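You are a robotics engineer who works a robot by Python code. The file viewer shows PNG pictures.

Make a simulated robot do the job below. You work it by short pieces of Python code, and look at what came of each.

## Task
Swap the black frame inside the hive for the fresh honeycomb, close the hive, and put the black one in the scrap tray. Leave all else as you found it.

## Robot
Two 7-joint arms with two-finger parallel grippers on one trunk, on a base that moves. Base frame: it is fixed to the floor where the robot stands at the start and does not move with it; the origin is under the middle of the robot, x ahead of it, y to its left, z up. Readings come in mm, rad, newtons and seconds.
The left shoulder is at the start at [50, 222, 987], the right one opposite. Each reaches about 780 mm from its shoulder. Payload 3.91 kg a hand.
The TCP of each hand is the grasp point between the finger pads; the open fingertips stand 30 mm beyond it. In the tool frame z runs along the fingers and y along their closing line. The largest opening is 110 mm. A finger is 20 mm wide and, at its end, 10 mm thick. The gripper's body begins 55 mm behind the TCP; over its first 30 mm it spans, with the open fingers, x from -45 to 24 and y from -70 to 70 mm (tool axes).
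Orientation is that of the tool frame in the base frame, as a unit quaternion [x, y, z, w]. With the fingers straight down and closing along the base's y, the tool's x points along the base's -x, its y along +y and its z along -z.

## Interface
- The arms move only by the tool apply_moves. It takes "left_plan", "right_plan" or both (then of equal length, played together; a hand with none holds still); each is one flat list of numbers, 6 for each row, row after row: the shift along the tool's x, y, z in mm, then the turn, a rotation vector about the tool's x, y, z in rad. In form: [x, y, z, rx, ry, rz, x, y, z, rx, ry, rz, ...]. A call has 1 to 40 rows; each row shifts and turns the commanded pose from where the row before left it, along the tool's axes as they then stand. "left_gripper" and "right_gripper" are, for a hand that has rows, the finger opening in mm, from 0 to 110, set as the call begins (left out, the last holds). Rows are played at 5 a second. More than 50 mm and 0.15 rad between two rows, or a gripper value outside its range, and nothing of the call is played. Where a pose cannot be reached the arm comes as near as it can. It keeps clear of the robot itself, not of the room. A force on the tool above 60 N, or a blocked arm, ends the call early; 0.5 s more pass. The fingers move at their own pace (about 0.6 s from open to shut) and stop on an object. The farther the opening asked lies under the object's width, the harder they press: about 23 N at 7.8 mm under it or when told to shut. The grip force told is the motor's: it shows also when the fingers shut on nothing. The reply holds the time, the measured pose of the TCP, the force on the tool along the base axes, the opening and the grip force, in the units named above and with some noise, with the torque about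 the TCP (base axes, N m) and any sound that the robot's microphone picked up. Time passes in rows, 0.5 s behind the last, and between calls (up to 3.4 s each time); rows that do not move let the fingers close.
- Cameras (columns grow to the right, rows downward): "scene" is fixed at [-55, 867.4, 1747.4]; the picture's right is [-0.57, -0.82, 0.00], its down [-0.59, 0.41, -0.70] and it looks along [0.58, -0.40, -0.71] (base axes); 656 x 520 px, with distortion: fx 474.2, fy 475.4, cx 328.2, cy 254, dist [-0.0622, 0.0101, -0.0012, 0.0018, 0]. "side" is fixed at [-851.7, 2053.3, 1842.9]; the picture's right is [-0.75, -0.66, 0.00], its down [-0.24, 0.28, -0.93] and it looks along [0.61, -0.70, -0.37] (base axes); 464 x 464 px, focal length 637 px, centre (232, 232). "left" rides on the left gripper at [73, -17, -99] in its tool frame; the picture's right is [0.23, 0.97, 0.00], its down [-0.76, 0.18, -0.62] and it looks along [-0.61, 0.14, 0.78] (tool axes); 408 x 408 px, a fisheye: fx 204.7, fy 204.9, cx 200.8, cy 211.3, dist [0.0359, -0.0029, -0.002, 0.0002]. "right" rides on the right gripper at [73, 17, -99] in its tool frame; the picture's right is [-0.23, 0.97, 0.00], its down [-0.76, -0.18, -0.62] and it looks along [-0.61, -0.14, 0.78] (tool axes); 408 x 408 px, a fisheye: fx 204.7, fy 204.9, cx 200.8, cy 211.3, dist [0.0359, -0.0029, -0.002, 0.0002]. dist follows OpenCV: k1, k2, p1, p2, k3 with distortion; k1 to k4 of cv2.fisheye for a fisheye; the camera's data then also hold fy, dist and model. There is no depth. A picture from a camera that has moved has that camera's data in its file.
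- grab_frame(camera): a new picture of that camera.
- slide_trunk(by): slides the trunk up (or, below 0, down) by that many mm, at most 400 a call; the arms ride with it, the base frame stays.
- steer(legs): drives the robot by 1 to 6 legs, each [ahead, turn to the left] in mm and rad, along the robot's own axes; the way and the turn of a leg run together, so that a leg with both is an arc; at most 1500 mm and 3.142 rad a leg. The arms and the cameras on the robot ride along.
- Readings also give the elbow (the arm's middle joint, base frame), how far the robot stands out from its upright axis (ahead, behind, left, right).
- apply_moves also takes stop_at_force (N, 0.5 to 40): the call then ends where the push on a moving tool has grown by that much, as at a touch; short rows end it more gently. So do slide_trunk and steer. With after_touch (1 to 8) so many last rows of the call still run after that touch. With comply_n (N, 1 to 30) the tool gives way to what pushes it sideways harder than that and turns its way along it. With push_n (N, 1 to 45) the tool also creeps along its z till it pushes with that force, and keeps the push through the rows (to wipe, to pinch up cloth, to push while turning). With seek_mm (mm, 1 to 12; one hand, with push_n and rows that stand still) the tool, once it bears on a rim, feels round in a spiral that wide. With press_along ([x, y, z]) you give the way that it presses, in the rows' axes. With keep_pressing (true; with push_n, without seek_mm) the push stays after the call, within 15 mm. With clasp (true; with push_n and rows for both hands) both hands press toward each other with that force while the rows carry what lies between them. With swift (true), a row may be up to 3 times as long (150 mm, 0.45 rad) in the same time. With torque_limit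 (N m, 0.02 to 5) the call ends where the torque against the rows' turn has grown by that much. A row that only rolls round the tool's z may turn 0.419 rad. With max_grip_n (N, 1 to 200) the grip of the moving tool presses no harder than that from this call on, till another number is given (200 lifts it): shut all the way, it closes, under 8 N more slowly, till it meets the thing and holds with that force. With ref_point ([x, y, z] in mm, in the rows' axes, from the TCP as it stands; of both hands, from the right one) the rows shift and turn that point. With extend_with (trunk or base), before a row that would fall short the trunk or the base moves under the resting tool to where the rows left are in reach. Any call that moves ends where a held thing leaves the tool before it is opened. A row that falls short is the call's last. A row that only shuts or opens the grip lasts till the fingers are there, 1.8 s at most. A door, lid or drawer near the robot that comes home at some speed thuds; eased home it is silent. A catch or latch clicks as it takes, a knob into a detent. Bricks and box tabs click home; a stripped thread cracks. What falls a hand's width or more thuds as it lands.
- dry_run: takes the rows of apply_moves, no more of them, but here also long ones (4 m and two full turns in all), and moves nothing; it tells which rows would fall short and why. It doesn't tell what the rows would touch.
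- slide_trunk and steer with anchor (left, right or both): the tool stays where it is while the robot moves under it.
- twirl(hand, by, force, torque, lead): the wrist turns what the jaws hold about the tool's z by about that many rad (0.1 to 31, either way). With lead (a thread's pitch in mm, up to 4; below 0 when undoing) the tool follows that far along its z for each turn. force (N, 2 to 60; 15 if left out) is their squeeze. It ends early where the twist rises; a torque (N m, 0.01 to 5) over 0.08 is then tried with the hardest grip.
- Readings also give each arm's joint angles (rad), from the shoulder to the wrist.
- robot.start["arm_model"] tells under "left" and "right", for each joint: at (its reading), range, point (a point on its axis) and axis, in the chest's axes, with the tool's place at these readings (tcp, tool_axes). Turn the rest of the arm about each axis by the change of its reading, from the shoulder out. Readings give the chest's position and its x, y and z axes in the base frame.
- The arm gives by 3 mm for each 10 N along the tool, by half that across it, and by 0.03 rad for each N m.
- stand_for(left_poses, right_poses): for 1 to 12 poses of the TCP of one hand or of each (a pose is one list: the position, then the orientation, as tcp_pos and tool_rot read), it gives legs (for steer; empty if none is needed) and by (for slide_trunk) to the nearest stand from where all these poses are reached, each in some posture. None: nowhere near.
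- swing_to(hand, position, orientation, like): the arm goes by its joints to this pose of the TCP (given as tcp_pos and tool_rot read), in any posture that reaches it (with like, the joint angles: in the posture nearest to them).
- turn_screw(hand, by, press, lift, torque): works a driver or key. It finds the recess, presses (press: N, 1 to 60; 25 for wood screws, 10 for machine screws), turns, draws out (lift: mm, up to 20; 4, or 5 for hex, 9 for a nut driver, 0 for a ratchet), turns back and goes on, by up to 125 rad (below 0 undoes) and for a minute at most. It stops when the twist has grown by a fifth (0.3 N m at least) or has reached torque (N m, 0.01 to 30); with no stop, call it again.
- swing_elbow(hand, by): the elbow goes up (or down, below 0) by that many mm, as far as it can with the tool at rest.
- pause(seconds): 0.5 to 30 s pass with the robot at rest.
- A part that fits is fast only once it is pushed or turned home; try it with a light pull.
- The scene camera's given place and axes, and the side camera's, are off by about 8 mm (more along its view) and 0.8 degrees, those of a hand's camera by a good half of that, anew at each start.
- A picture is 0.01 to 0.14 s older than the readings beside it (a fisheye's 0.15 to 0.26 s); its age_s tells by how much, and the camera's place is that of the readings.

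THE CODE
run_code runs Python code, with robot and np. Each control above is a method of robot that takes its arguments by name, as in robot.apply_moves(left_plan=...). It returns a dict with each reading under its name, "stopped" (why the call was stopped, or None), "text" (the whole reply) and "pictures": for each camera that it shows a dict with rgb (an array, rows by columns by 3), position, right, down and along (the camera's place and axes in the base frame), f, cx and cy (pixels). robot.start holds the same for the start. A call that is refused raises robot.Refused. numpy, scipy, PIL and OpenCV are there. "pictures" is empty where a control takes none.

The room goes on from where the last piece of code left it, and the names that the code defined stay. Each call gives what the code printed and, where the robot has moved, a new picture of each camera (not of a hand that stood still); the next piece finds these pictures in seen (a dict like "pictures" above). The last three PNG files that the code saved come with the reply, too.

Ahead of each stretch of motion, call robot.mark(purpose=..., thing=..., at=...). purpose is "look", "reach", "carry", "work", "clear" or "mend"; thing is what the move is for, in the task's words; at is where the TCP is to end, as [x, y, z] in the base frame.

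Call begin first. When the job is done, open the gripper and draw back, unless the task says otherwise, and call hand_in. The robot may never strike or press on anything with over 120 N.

Request:
begin()

```text
The code runs in /workdir/runs/start0.
clock: 0.0
left_tcp_pos: [318.8, 456.6, 1095.3]
left_tool_rot: [-0.001, 1.0, 0.001, 0.001]
left_wrist_force: [-0.1, 0.0, 0.5]
left_wrist_torque: [0.02, -0.01, 0.0]
left_finger_gap: 110.0
left_grip_force: 0.0
left_joint angles: [0.082, 2.203, 0.278, 1.45, 2.201, -1.944, 0.072]
left_elbow: [52.6, 458.2, 1168.5]
right_tcp_pos: [278.4, 21.6, 1153.4]
right_tool_rot: [0.0, 1.0, 0.0, 0.001]
right_wrist_force: [0.6, 0.0, -0.2]
right_wrist_torque: [-0.04, 0.02, 0.0]
right_finger_gap: 110.2
right_grip_force: 0.0
right_joint angles: [2.393, 0.098, -1.307, 1.311, -0.785, 2.011, -1.63]
right_elbow: [252.5, -231.9, 1208.1]
trunk travel left (down, up): [-229.0, 254.0]
robot x, y, heading: [-1.9, -1.3, 0.001]
stands out: [364.0, 293.0, 527.0, 298.0]
chest position: [-0.2, -0.1, 985.8]
chest axes: [[1.0, 0.0, 0.0], [0.0, 1.0, 0.0], [0.0, 0.0, 1.0]]
at 0 s; pictures: scene, right, left, side
```

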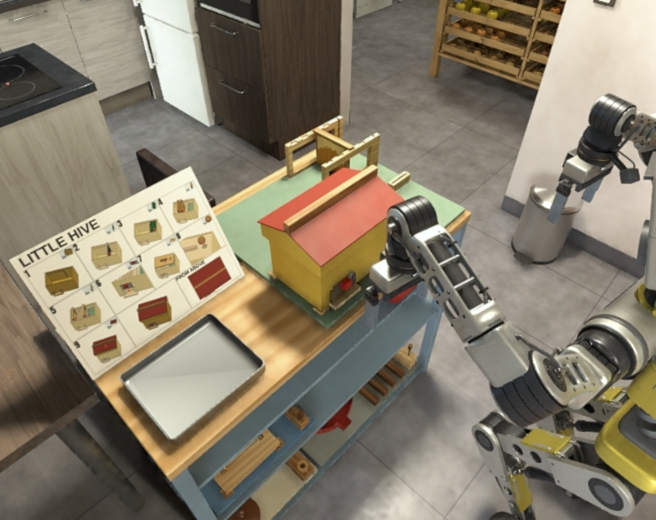

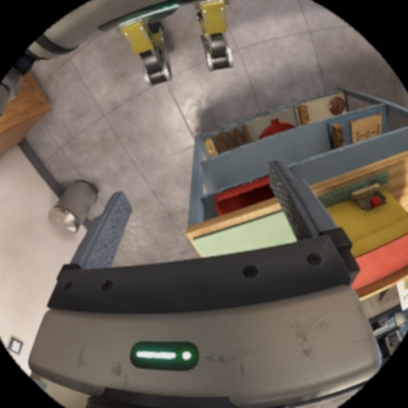

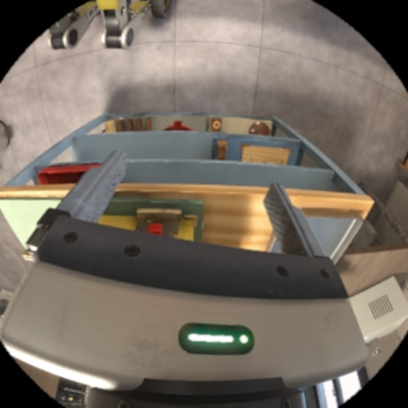

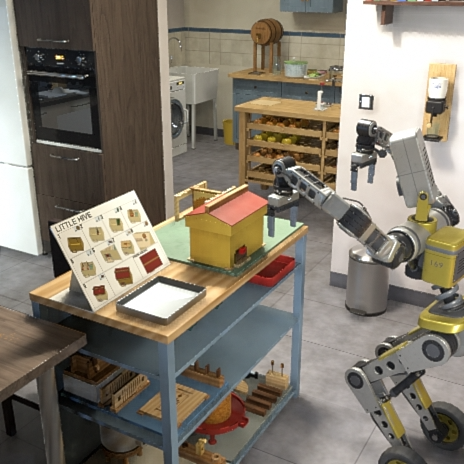

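```python
from PIL import Image
import cv2, json
s=robot.start
print(s.keys())
for k,v in s['pictures'].items():
    print(k,{a:(b if a!='rgb' else b.shape) for a,b in v.items()})
print(s['arm_model'])
def crop(p,box,sc,name):
    im=Image.fromarray(np.asarray(p['rgb'] if isinstance(p,dict) else p).astype(np.uint8)).crop(box)
    im=im.resize((int(im.width*sc),int(im.height*sc)),Image.LANCZOS); im.save(name)
P0=s['pictures']
crop(P0['scene'],(0,155,260,390),4.5,'a.png')
crop(P0['scene'],(220,100,480,340),4.5,'b.png')
crop(P0['side'],(30,165,310,335),4.5,'c.png')
```

```text
dict_keys(['stopped', 'text', 'clock', 'left_tcp_pos', 'left_tool_rot', 'left_wrist_force', 'left_wrist_torque', 'left_finger_gap', 'left_grip_force', 'left_joint angles', 'left_elbow', 'right_tcp_pos', 'right_tool_rot', 'right_wrist_force', 'right_wrist_torque', 'right_finger_gap', 'right_grip_force', 'right_joint angles', 'right_elbow', 'trunk travel left (down, up)', 'robot x, y, heading', 'stands out', 'chest position', 'chest axes', 'pictures', 'arm_model'])
scene {'position': array([ -55. ,  867.4, 1747.4]), 'right': array([-0.5681, -0.8229,  0.    ]), 'down': array([-0.5878,  0.4058, -0.6998]), 'along': array([ 0.5759, -0.3976, -0.7143]), 'f': 474.2, 'cx': 328.2, 'cy': 254.0, 'fy': 475.4, 'dist': array([-0.0622,  0.0101, -0.0012,  0.0018,  0.    ]), 'model': 'radial', 'age_s': 0.103, 'rgb': (520, 656, 3)}
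right {'position': array([ 205.9,   37.9, 1253. ]), 'right': array([2.258e-01, 9.742e-01, 5.000e-04]), 'down': array([ 0.761 , -0.1768,  0.6242]), 'along': array([ 0.6081, -0.1405, -0.7813]), 'f': 204.7, 'cx': 200.8, 'cy': 211.3, 'fy': 204.9, 'dist': array([ 0.0359, -0.0029, -0.002 ,  0.0002]), 'model': 'fisheye', 'age_s': 0.182, 'rgb': (408, 408, 3)}
left {'position': array([ 244.7,  439.3, 1193.5]), 'right': array([-0.229 ,  0.9734,  0.0012]), 'down': array([0.7605, 0.1781, 0.6244]), 'along': array([ 0.6076,  0.1439, -0.781 ]), 'f': 204.7, 'cx': 200.8, 'cy': 211.3, 'fy': 204.9, 'dist': array([ 0.0359, -0.0029, -0.002 ,  0.0002]), 'model': 'fisheye', 'age_s': 0.217, 'rgb': (408, 408, 3)}
side {'position': array([-851.7, 2053.3, 1842.9]), 'right': array([-0.7549, -0.6558,  0.    ]), 'down': array([-0.2425,  0.2791, -0.9291]), 'along': array([ 0.6094, -0.7014, -0.3697]), 'f': 637.4, 'cx': 232.0, 'cy': 232.0, 'age_s': 0.118, 'rgb': (464, 464, 3)}
{'left': {'at': [0.08133, 2.2033, 0.27803, 1.45107, 2.20086, -1.94517, 0.07103], 'range': [[-1.15192, 2.96706], [-0.40143, 2.56563], [-2.56563, 2.56563], [0.03491, 2.51327], [-2.86234, 2.86234], [-2.00713, 2.00713], [-3.00197, 3.00197]], 'point': [[50.0, 157.8, 0.0], [50.0, 222.2, 0.0], [45.7, 294.2, 52.6], [54.5, 459.0, 181.3], [136.8, 469.4, 226.2], [318.5, 456.7, 298.0], [318.6, 456.8, 243.0]], 'axis': [[0.0, -1.0, 0.0], [0.9967, 0.0, 0.0813], [0.0481, -0.8065, -0.5893], [0.3367, 0.5685, -0.7506], [-0.9279, 0.0649, -0.3671], [-0.0691, -0.9976, -0.0016], [-0.0017, -0.0015, 1.0]], 'slides': [False, False, False, False, False, False, False], 'tcp': [318.9, 457.0, 108.0], 'tool_axes': [[-1.0, -0.0018, -0.0017], [-0.0018, 1.0, 0.0015], [0.0017, 0.0015, -1.0]]}, 'right': {'at': [2.3925, 0.09739, -1.30743, 1.31039, -0.78592, 2.00992,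 -1.62996], 'range': [[-1.15192, 2.96706], [-0.40143, 2.56563], [-2.56563, 2.56563], [0.03491, 2.51327], [-2.86234, 2.86234], [-2.00713, 2.00713], [-3.00197, 3.00197]], 'point': [[50.0, -157.8, 0.0], [50.0, -222.2, 0.0], [110.5, -230.9, 65.1], [249.2, -232.0, 221.8], [267.7, -155.5, 273.8], [277.9, 21.4, 357.1], [278.0, 21.4, 302.1]], 'axis': [[0.0, -1.0, 0.0], [0.7323, 0.0, -0.681], [0.6778, -0.0972, 0.7288], [-0.7243, -0.259, 0.639], [0.0521, 0.9035, 0.4253], [-0.9983, 0.0584, -0.0018], [0.0018, 0.0, -1.0]], 'slides': [False, False, False, False, False, False, False], 'tcp': [278.3, 21.4, 167.1], 'tool_axes': [[-1.0, -0.0007, -0.0018], [-0.0007, 1.0, 0.0], [0.0018, 0.0, -1.0]]}}
at 0 s; pictures: a.png, b.png, c.png
```

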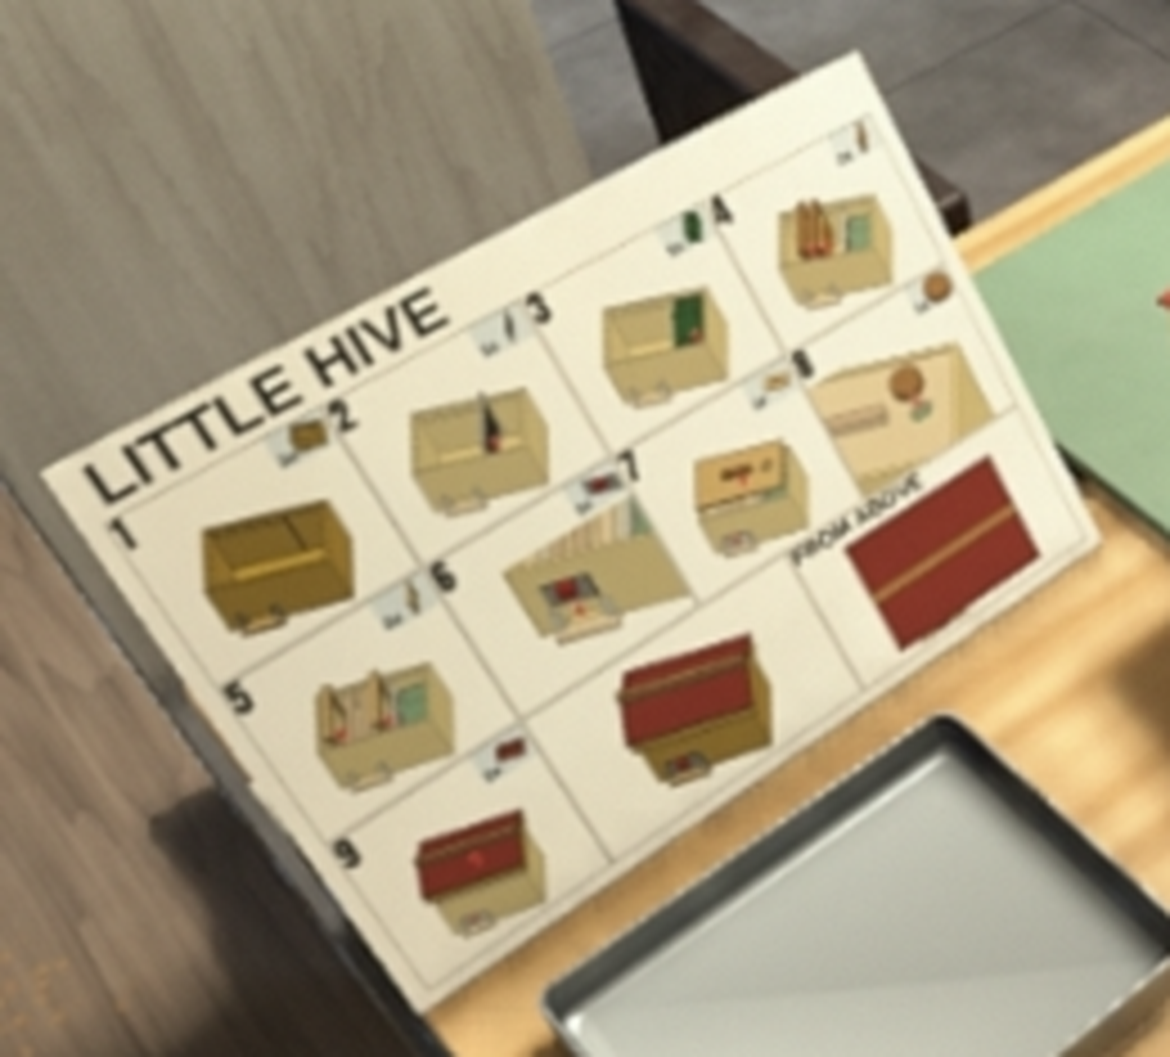

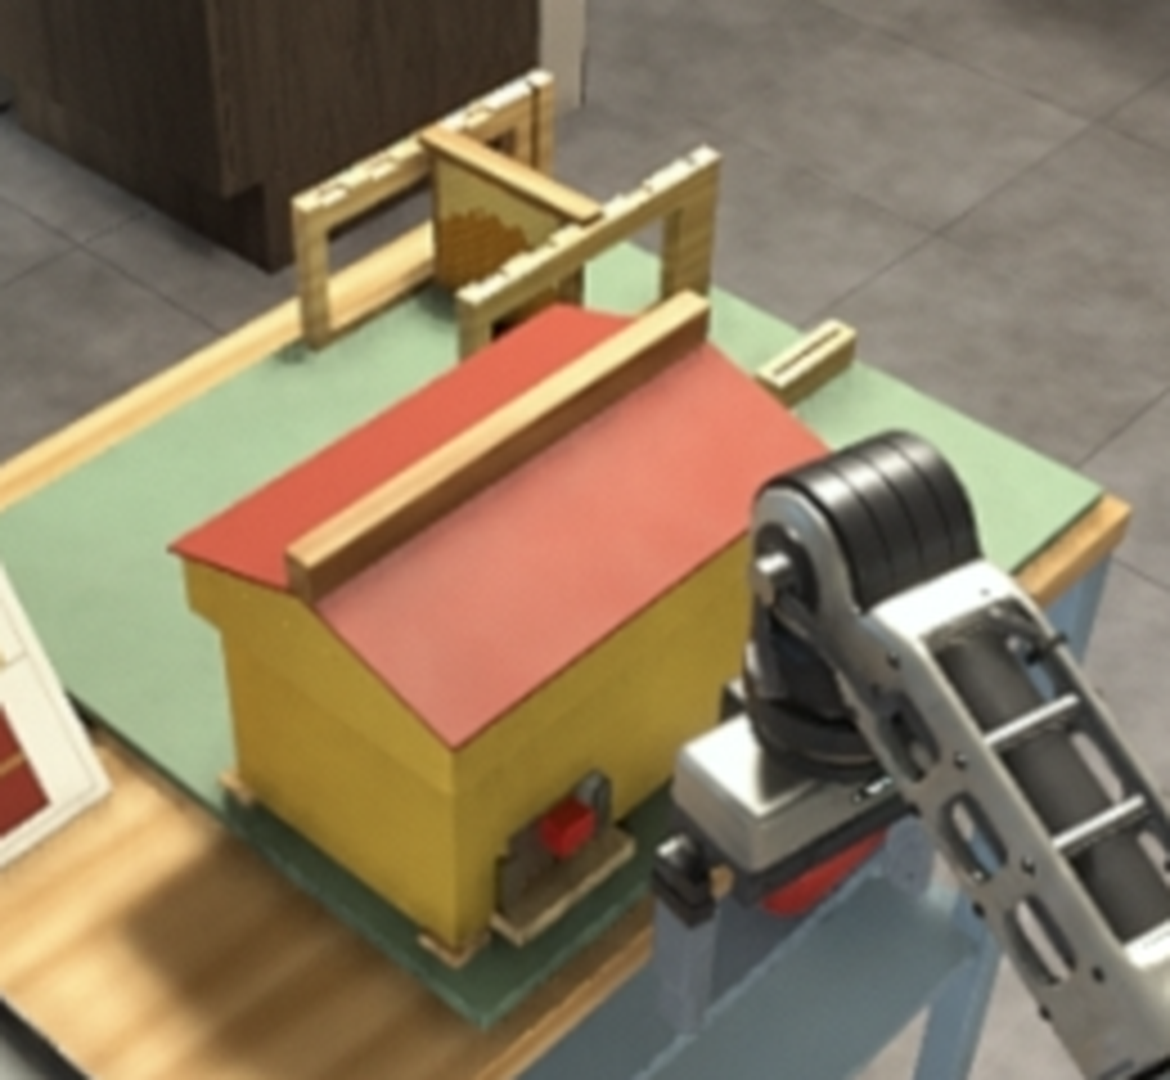

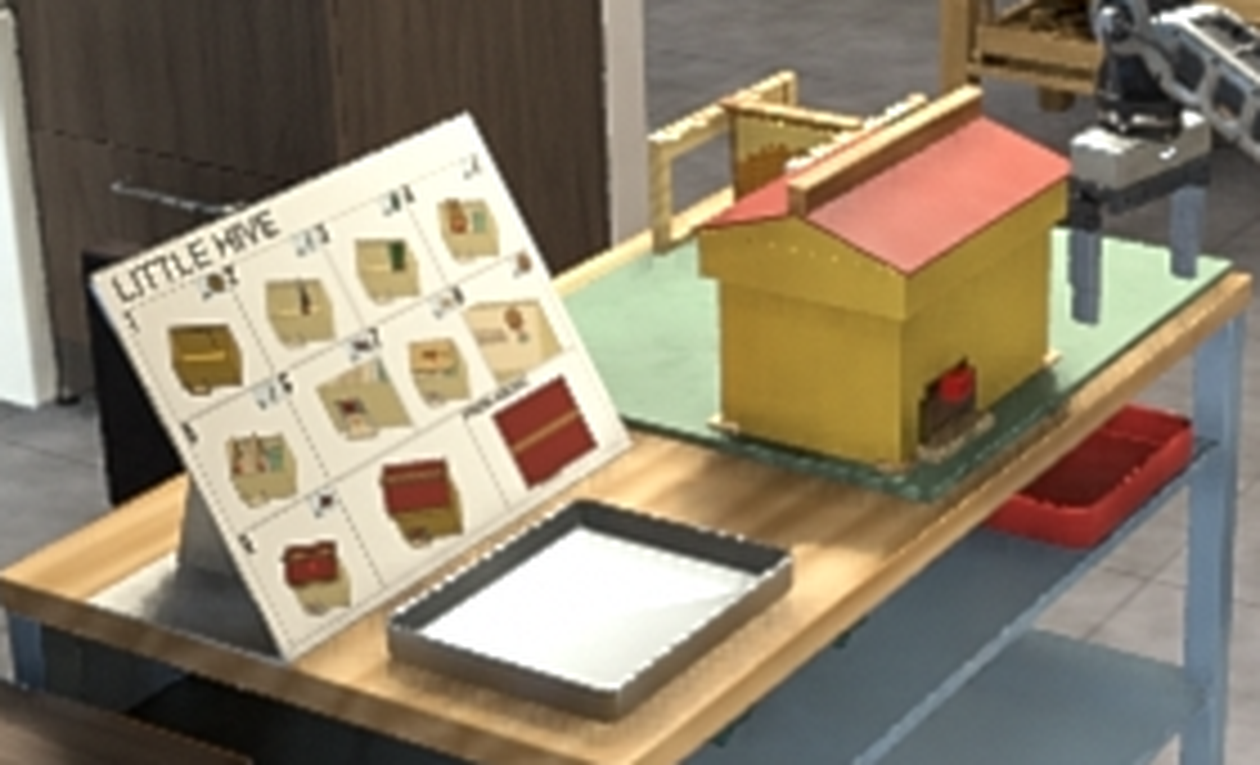

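```python
def avg(cam,n=12):
    ims=[];p=None
    for i in range(n):
        r=robot.grab_frame(camera=cam); p=r['pictures'][cam]; ims.append(p['rgb'].astype(np.float32))
    q=dict(p); q['rgb']=np.clip(np.mean(ims,0),0,255).astype(np.uint8); q['f32']=np.mean(ims,0)
    return q
S0=avg('scene'); D0=avg('side')
r=robot.grab_frame(camera='scene'); print(r['text'], r.keys())
src=np.float32([[40/4.5,155+472/4.5],[858/4.5,155+50/4.5],[1100/4.5,155+545/4.5],[422/4.5,155+1015/4.5]])
dst=np.float32([[20,20],[1420,20],[1420,1020],[20,1020]])
H=cv2.getPerspectiveTransform(src-0.5,dst)
w=cv2.warpPerspective(S0['rgb'],H,(1440,1040),flags=cv2.INTER_LANCZOS4)
bl=cv2.GaussianBlur(w,(0,0),6); w=cv2.addWeighted(w,1.9,bl,-0.9,0)
Image.fromarray(w).save('a.png')
crop(S0,(270,105,420,215),8,'b.png')
crop(P0['left'],(0,90,408,280),3.2,'c.png')
```

```text
taken dict_keys(['stopped', 'text', 'taken', 'pictures'])
at 0 s; pictures: a.png, b.png, c.png
```

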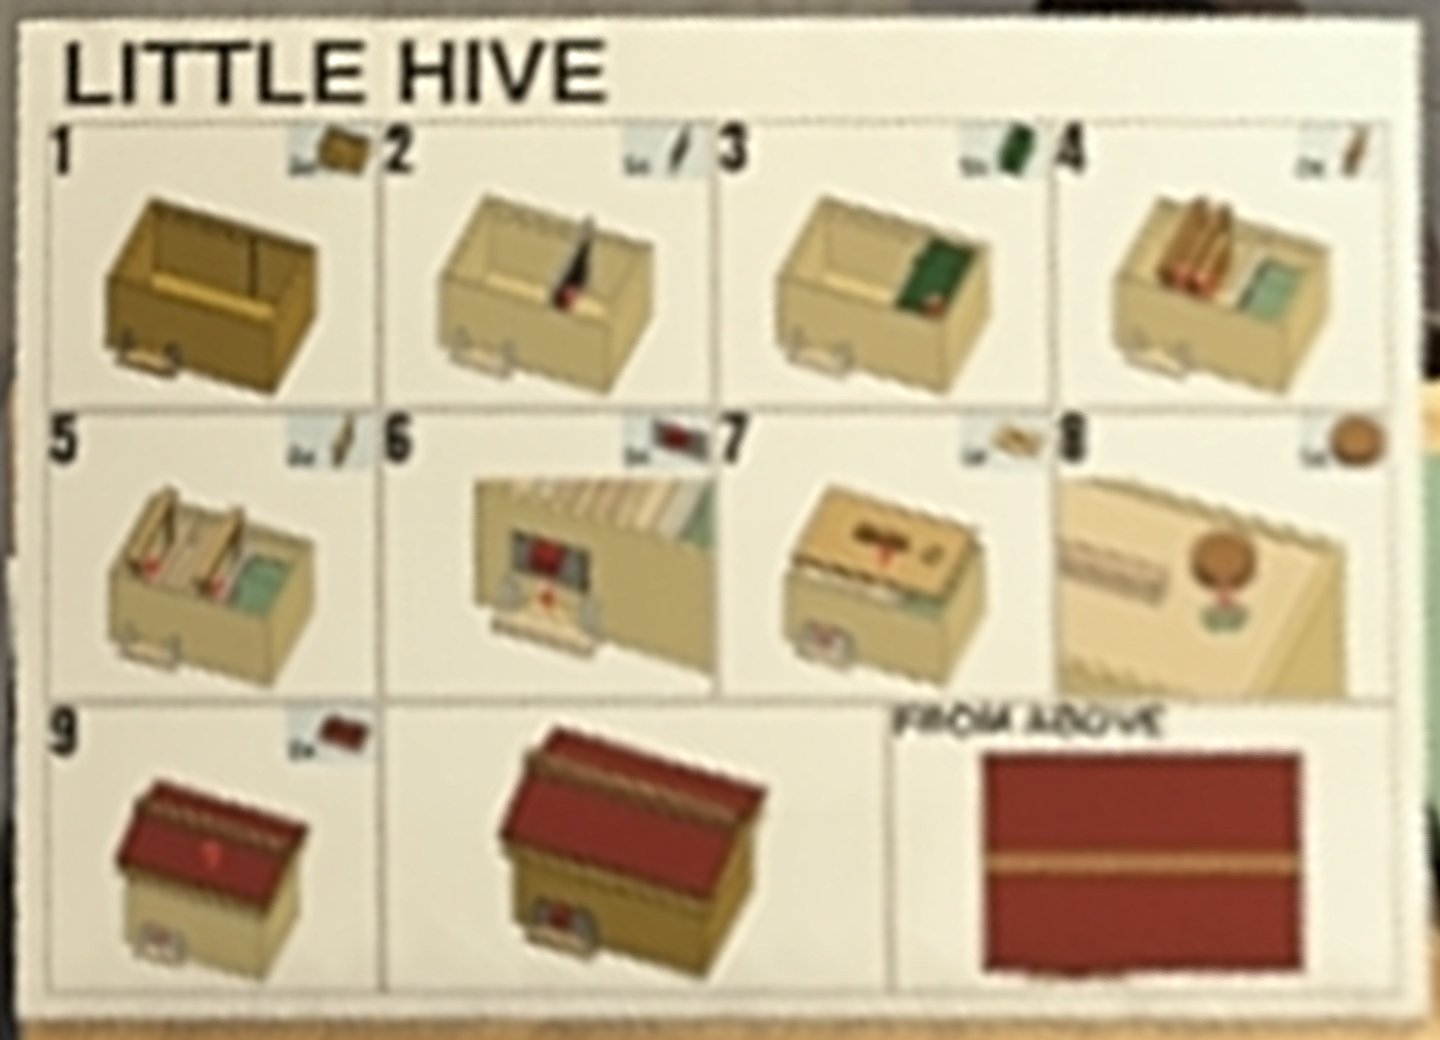

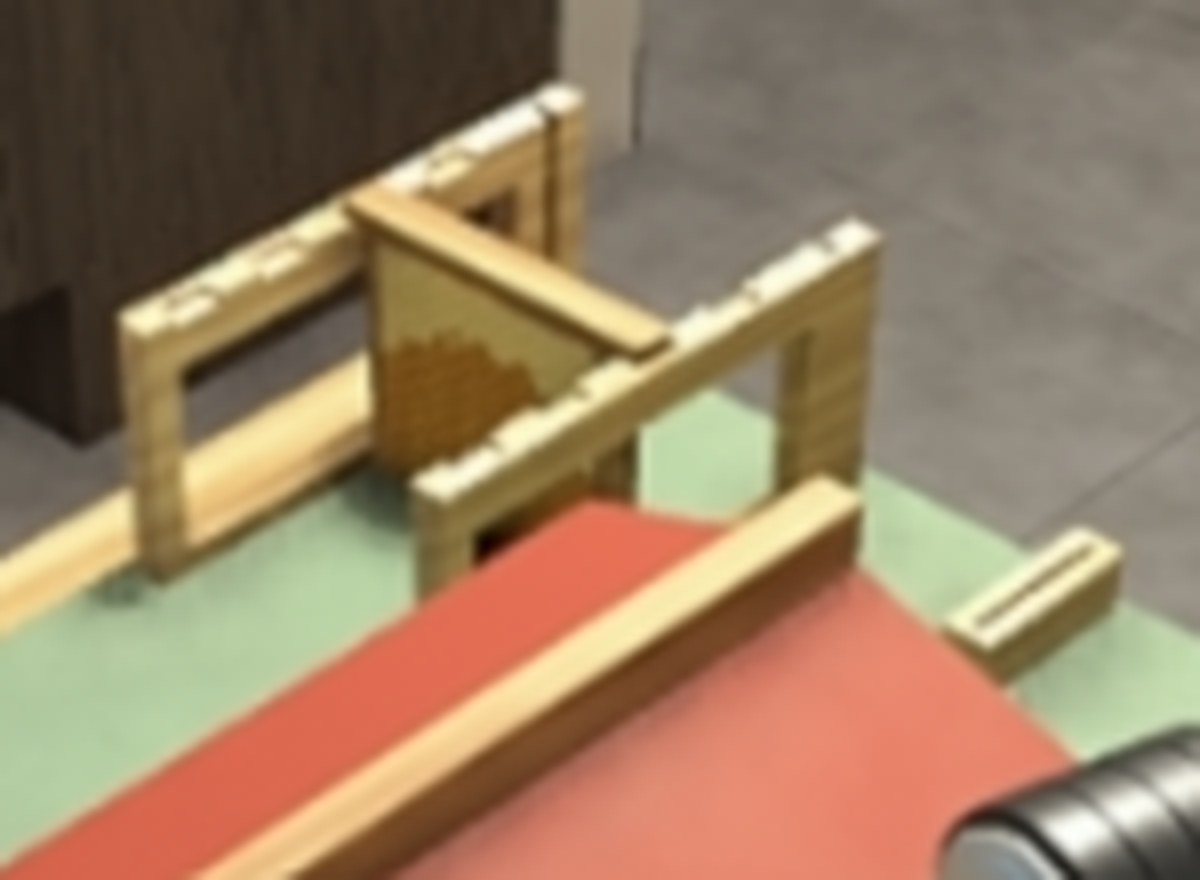

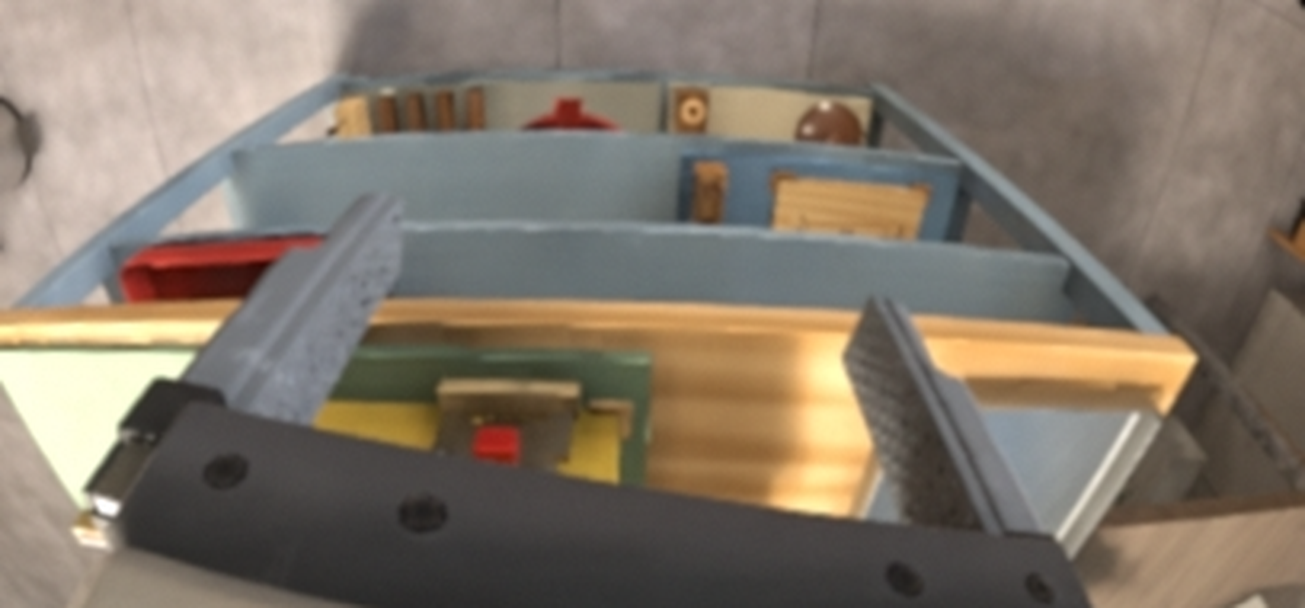

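```python
from scipy.spatial.transform import Rotation as Rot
from scipy.optimize import least_squares
def camR(p):
    M=np.array([p['right'],p['down'],p['along']],float).T
    u,_,vt=np.linalg.svd(M); return u@vt
def Kmat(p): return np.array([[p['f'],0,p['cx']],[0,p.get('fy',p['f']),p['cy']],[0,0,1.]])
def ray(p,uv):
    uv=np.array(uv,float).reshape(-1,1,2)
    if p.get('model')=='fisheye': n=cv2.fisheye.undistortPoints(uv,Kmat(p),np.array(p['dist'],float))
    else: n=cv2.undistortPoints(uv,Kmat(p),np.array(p.get('dist',np.zeros(5)),float))
    n=n.reshape(-1,2); d=np.c_[n,np.ones(len(n))]@camR(p).T
    d/=np.linalg.norm(d,axis=1)[:,None]
    return d[0] if len(d)==1 else d
def proj(p,X):
    X=np.array(X,float).reshape(-1,3); c=(X-p['position'])@camR(p)
    if p.get('model')=='fisheye':
        r=np.hypot(c[:,0],c[:,1]); th=np.arctan2(r,c[:,2]); k=p['dist']
        td=th*(1+k[0]*th**2+k[1]*th**4+k[2]*th**6+k[3]*th**8); r=np.maximum(r,1e-9)
        uv=np.c_[p['f']*td*c[:,0]/r+p['cx'],p['fy']*td*c[:,1]/r+p['cy']]
    else:
        x=c[:,0]/c[:,2];y=c[:,1]/c[:,2];k=p.get('dist',np.zeros(5));r2=x*x+y*y
        g=1+k[0]*r2+k[1]*r2**2+k[4]*r2**3
        uv=np.c_[p['f']*(x*g+2*k[2]*x*y+k[3]*(r2+2*x*x))+p['cx'],p.get('fy',p['f'])*(y*g+k[2]*(r2+2*y*y)+2*k[3]*x*y)+p['cy']]
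    return uv[0] if len(uv)==1 else uv
def onz(p,uv,z):
    d=ray(p,uv); return p['position']+d*(z-p['position'][2])/d[2]
def tri(*obs):
    A=np.zeros((3,3));b=np.zeros(3)
    for p,uv in obs:
        d=ray(p,uv);M=np.eye(3)-np.outer(d,d);A+=M;b+=M@p['position']
    X=np.linalg.solve(A,b)
    return X.round(1),[ (proj(p,X)-np.array(uv)).round(1).tolist() for p,uv in obs]
from PIL import ImageDraw
def gcrop(p,box,sc,name,step=10,pts=None,lines=None):
    im=Image.fromarray(np.asarray(p['rgb']).astype(np.uint8)).crop(box)
    im=im.resize((int(im.width*sc),int(im.height*sc)),Image.BICUBIC); d=ImageDraw.Draw(im)
    T=lambda u,v:((u-box[0]+.5)*sc,(v-box[1]+.5)*sc)
    for u in range((box[0]//step+1)*step,box[2],step):
        x=T(u,0)[0]; d.line([(x,0),(x,8)],fill=(0,255,255)); d.text((x-8,9),str(u),fill=(0,255,255))
        for v in range((box[1]//step+1)*step,box[3],step):
            y=T(0,v)[1]; d.ellipse([x-1,y-1,x+1,y+1],fill=(0,200,255))
    for v in range((box[1]//step+1)*step,box[3],step):
        y=T(0,v)[1]; d.line([(0,y),(8,y)],fill=(0,255,255)); d.text((10,y-5),str(v),fill=(0,255,255))
    if pts is not None:
        for X in pts:
            x,y=T(*proj(p,X)); d.line([(x-5,y),(x+5,y)],fill=(255,0,255)); d.line([(x,y-5),(x,y+5)],fill=(255,0,255))
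    if lines is not None:
        for a,b in lines:
            uv=proj(p,np.linspace(a,b,20)); d.line([T(*q) for q in uv],fill=(255,0,255))
    im.save(name)
L0=avg('left');R0=avg('right')
gcrop(S0,(245,150,425,340),6,'a.png')
gcrop(D0,(165,170,315,290),8,'b.png')
gcrop(R0,(180,140,408,310),5.5,'c.png')
```

```text
at 0 s; pictures: a.png, b.png, c.png
```

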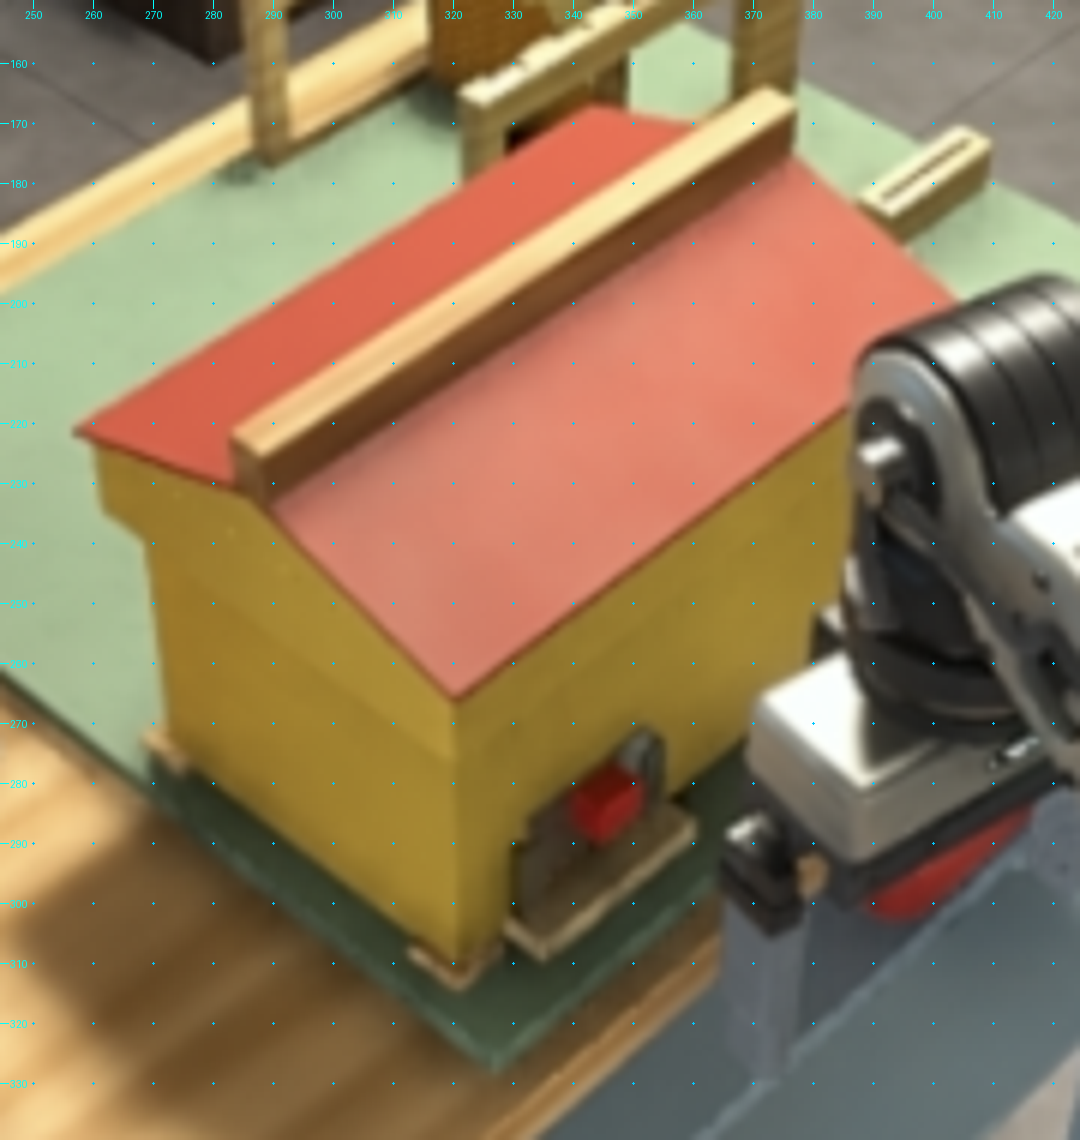

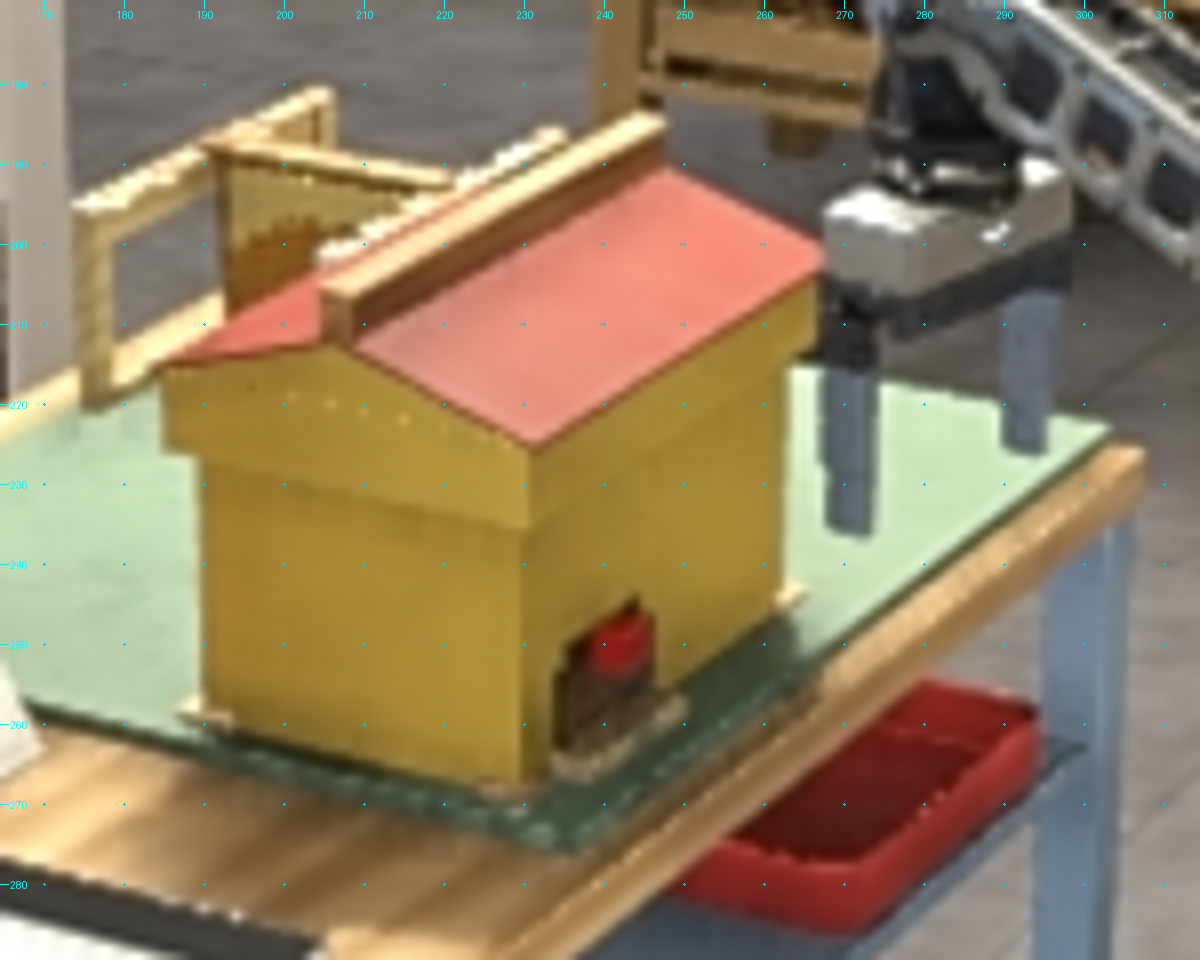

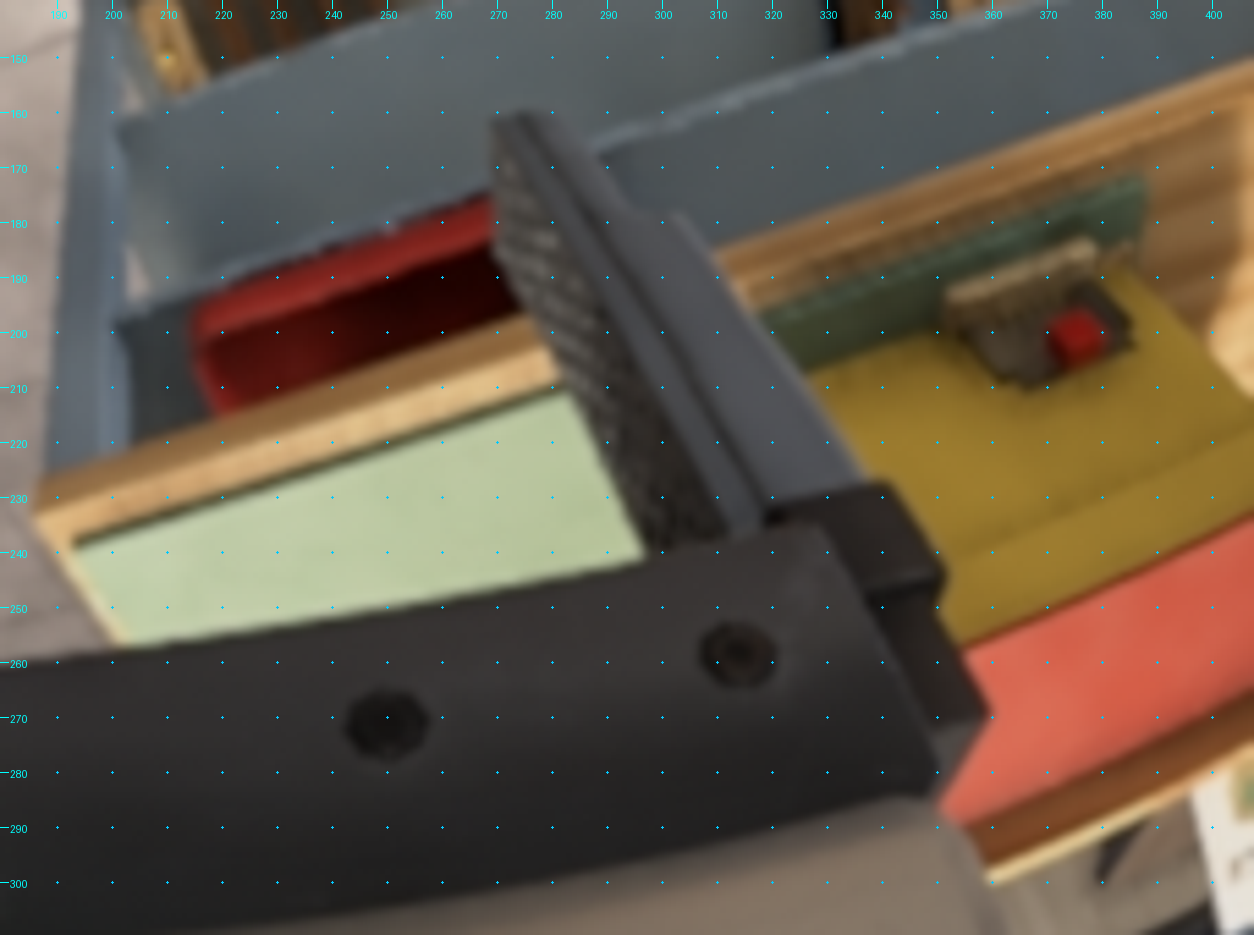

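```python
gcrop(L0,(0,140,408,290),3.6,'a.png')
gcrop(S0,(80,140,490,500),3.2,'b.png',step=20)
gcrop(D0,(20,180,320,360),4.6,'c.png')
```

```text
at 0 s; pictures: a.png, b.png, c.png
```

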